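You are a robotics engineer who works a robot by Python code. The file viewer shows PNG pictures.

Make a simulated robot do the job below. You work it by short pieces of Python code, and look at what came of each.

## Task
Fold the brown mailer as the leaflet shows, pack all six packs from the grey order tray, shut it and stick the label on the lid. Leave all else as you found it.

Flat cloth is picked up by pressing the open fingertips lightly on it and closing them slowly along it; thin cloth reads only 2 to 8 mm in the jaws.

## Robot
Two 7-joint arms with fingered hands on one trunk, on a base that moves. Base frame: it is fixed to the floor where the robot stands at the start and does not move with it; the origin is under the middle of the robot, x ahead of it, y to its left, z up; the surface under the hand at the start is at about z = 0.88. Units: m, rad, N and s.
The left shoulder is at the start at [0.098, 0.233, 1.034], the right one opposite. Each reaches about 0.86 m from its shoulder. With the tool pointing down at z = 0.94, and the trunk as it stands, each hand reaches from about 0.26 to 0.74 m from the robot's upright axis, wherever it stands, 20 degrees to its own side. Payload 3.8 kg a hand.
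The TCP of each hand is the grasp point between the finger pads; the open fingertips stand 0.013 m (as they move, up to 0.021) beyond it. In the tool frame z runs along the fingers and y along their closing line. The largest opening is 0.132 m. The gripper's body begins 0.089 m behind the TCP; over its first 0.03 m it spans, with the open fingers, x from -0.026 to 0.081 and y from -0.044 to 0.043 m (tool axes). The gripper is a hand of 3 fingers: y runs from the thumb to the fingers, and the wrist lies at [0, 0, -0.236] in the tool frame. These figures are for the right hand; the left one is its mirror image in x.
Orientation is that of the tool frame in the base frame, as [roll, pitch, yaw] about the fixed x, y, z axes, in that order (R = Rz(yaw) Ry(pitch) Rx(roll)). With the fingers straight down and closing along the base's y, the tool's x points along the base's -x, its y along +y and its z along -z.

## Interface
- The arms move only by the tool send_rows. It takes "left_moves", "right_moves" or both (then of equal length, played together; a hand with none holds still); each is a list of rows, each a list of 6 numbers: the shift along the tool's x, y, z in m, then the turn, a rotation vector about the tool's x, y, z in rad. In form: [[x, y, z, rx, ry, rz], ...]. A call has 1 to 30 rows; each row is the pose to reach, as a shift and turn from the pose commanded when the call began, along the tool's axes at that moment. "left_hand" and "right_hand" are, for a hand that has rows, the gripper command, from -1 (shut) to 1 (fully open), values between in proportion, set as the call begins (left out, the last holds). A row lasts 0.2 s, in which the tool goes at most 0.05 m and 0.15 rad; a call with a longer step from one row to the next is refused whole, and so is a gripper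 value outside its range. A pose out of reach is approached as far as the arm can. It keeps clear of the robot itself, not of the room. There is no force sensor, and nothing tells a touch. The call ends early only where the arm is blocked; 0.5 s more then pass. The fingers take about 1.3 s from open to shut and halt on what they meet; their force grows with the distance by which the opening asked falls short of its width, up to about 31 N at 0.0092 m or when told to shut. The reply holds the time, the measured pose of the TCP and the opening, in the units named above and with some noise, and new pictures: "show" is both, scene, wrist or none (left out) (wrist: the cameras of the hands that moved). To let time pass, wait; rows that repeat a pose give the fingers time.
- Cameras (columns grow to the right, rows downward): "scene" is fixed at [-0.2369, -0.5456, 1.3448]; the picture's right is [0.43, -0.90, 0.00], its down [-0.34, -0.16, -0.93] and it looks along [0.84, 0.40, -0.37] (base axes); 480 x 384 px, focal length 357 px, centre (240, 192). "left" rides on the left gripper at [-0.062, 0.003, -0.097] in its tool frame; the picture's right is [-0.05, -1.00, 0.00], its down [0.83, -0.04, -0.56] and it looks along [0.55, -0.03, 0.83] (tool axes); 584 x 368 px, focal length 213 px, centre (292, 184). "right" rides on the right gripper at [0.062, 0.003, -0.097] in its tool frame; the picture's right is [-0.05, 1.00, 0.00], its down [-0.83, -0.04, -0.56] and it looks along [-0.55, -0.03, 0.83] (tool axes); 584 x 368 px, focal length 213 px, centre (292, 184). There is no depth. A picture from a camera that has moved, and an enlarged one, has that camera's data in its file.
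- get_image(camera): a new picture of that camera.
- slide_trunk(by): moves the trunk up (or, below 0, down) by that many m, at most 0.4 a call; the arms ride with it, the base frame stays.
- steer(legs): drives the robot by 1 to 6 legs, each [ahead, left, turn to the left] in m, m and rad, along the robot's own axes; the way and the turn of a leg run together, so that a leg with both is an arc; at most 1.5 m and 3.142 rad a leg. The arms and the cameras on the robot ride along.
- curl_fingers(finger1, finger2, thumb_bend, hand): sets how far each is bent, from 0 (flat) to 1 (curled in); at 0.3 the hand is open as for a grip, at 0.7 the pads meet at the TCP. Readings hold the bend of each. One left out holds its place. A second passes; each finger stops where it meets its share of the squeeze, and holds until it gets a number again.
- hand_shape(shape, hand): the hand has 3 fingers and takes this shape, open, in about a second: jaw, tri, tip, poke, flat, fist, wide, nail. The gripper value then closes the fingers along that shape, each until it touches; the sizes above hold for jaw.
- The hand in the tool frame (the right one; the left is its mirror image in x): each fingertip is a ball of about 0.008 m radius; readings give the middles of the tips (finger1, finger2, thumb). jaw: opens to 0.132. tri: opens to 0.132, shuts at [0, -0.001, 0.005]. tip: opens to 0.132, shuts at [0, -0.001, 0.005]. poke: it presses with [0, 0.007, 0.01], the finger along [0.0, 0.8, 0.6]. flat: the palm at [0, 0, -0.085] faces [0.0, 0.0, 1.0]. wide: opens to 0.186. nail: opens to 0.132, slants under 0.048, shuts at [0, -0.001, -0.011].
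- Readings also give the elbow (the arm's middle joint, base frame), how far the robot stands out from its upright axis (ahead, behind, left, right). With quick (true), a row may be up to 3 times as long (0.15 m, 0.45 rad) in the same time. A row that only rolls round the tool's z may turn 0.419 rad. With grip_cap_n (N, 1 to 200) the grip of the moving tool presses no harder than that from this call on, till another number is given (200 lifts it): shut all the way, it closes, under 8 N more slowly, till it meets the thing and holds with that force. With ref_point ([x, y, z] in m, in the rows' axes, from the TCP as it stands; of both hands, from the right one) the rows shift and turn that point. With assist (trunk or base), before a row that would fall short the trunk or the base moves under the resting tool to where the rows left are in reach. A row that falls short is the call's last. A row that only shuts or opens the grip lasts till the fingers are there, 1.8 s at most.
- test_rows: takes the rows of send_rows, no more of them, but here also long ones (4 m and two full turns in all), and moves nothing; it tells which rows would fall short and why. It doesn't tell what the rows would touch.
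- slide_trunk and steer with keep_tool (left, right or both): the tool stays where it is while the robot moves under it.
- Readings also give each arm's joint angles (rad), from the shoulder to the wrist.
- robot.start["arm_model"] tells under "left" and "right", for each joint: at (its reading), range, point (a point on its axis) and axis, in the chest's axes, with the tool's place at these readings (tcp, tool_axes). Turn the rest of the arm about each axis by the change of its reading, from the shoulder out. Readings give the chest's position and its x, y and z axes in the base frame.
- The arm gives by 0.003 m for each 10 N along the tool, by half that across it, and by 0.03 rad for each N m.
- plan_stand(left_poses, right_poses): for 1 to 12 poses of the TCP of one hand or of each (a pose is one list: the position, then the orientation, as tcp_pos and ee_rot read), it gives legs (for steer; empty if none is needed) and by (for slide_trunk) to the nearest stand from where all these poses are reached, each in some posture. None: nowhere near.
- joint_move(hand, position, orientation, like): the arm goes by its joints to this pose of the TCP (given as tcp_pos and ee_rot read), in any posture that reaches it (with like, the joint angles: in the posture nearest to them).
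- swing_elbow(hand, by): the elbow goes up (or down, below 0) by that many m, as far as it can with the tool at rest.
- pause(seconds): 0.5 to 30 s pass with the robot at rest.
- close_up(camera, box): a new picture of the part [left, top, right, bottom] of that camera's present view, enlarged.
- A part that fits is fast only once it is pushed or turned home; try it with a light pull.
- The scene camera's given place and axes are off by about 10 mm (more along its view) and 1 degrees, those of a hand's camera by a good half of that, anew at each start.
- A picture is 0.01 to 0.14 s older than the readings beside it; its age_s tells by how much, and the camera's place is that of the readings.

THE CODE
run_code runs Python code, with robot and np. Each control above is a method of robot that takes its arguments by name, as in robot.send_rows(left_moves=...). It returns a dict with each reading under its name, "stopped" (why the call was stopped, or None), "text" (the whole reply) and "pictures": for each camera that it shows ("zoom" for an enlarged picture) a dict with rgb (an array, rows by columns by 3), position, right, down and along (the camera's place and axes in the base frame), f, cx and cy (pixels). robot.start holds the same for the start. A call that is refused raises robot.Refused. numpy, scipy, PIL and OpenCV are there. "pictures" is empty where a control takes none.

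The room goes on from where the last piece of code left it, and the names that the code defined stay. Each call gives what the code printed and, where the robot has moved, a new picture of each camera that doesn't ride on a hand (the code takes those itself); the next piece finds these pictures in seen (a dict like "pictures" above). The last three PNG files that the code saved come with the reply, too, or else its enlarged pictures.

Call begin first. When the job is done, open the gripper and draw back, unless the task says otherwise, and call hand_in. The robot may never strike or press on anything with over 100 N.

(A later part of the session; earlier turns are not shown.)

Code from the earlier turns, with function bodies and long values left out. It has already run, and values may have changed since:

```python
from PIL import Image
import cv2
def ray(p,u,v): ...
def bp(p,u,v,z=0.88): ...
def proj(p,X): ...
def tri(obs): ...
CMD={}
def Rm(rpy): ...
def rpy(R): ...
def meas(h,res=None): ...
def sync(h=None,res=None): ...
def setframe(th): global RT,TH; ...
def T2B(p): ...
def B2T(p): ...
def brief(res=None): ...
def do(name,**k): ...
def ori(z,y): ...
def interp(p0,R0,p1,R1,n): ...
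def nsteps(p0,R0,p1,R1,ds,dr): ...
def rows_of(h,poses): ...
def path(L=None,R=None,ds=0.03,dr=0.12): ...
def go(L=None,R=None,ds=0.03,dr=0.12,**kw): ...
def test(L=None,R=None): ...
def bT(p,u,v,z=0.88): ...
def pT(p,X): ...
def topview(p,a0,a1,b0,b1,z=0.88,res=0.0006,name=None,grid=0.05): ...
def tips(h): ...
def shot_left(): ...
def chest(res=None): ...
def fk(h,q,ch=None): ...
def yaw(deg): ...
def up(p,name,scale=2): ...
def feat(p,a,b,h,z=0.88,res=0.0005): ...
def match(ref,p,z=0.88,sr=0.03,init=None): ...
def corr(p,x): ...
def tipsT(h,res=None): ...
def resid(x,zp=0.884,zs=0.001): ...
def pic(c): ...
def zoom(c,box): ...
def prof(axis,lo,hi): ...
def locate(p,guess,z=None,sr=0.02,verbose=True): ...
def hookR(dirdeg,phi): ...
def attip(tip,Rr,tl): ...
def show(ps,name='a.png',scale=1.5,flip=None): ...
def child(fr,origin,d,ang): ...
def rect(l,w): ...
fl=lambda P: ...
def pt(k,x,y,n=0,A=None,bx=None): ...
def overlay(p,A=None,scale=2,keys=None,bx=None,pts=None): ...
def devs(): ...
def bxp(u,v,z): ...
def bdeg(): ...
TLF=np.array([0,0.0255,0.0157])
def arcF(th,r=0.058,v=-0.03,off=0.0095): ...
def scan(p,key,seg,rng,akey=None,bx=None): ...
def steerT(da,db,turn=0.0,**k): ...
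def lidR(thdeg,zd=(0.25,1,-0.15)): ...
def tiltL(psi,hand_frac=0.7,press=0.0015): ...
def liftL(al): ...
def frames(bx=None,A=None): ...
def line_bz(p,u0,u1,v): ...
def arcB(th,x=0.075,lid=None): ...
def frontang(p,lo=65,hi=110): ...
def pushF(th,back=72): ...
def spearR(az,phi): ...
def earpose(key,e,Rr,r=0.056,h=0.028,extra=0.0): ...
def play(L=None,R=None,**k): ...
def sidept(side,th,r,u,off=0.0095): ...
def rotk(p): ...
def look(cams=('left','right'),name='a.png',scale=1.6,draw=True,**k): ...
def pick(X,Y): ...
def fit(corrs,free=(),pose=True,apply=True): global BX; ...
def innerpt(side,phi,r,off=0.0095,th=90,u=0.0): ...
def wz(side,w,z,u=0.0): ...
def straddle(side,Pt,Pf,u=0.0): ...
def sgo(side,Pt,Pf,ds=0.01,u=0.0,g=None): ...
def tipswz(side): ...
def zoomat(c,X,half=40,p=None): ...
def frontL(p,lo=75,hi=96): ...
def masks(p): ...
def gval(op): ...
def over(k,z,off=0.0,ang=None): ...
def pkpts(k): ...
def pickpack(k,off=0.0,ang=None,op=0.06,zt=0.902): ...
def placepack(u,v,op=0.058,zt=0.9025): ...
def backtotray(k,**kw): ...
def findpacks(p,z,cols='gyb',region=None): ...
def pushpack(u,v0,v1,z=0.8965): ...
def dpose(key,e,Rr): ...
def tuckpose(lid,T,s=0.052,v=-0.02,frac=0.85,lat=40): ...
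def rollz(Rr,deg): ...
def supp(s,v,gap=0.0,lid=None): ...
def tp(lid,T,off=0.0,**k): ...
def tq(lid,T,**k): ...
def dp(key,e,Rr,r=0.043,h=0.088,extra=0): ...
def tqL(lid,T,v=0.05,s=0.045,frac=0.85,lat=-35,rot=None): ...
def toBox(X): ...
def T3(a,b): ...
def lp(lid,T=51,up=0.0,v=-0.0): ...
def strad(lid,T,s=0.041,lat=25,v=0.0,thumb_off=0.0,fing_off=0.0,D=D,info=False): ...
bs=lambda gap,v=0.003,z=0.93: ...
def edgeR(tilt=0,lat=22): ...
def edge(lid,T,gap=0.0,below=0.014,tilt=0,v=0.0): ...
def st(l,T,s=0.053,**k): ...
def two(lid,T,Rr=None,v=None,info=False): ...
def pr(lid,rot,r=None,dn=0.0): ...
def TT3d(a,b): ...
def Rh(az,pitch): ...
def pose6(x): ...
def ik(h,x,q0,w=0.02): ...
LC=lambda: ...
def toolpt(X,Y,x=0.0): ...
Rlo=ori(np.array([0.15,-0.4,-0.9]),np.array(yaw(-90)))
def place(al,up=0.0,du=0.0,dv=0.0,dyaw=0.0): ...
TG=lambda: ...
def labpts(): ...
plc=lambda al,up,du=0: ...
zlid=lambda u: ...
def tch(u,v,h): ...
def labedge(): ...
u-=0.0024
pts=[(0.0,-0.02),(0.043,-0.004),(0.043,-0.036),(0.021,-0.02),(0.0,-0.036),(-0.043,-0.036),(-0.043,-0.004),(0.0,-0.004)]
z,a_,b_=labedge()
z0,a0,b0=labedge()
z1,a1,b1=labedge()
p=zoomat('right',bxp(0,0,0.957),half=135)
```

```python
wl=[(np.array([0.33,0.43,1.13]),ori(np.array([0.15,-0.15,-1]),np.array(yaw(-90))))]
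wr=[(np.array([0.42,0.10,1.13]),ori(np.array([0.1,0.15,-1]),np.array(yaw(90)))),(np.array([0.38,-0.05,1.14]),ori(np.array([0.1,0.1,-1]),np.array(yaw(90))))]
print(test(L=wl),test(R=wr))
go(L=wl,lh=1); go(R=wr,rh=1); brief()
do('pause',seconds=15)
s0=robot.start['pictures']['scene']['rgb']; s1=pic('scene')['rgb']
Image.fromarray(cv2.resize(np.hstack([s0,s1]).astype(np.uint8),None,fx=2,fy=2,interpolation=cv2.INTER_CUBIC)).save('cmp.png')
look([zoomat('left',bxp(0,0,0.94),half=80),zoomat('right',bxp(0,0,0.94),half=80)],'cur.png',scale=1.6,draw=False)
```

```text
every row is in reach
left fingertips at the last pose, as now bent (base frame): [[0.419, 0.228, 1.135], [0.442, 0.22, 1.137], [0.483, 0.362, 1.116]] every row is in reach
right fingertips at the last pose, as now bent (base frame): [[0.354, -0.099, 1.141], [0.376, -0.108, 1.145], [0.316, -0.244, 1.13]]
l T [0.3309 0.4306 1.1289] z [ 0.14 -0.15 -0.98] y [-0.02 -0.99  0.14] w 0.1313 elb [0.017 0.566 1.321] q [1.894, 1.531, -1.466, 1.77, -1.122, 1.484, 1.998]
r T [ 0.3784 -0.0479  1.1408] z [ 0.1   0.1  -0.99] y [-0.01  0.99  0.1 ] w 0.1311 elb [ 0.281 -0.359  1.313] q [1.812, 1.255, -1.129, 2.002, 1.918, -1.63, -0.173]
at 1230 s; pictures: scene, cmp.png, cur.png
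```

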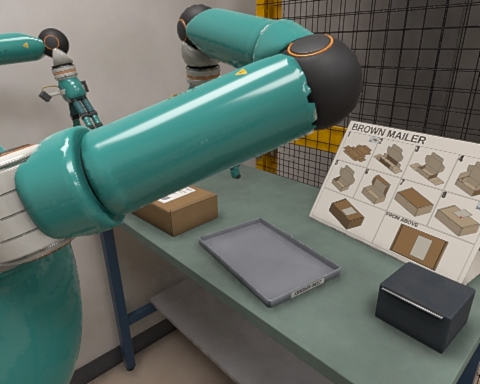

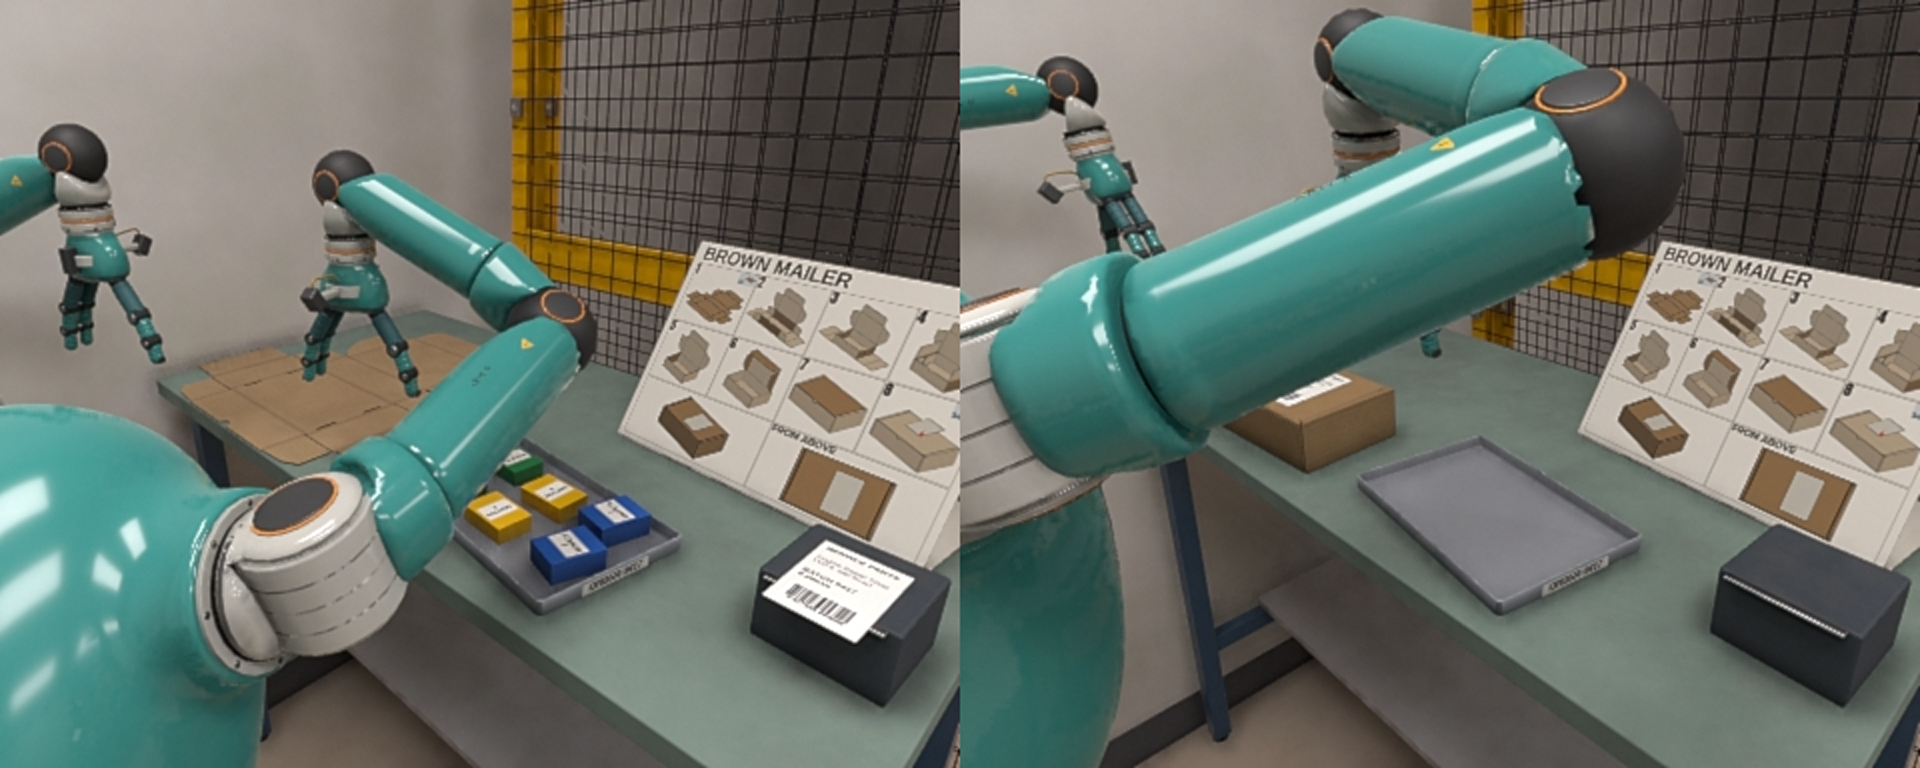

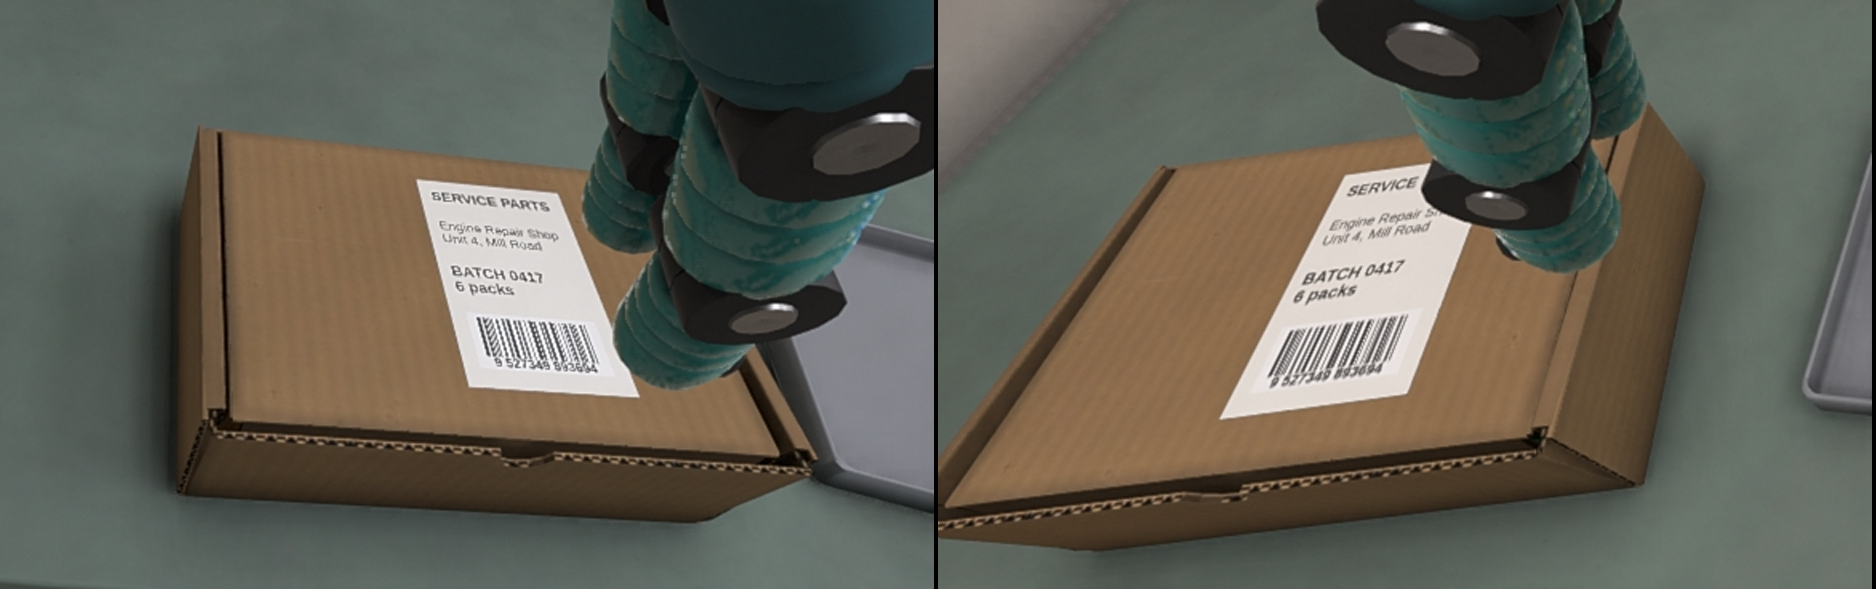

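Request:
hand_in()

```text
Handed in.
```

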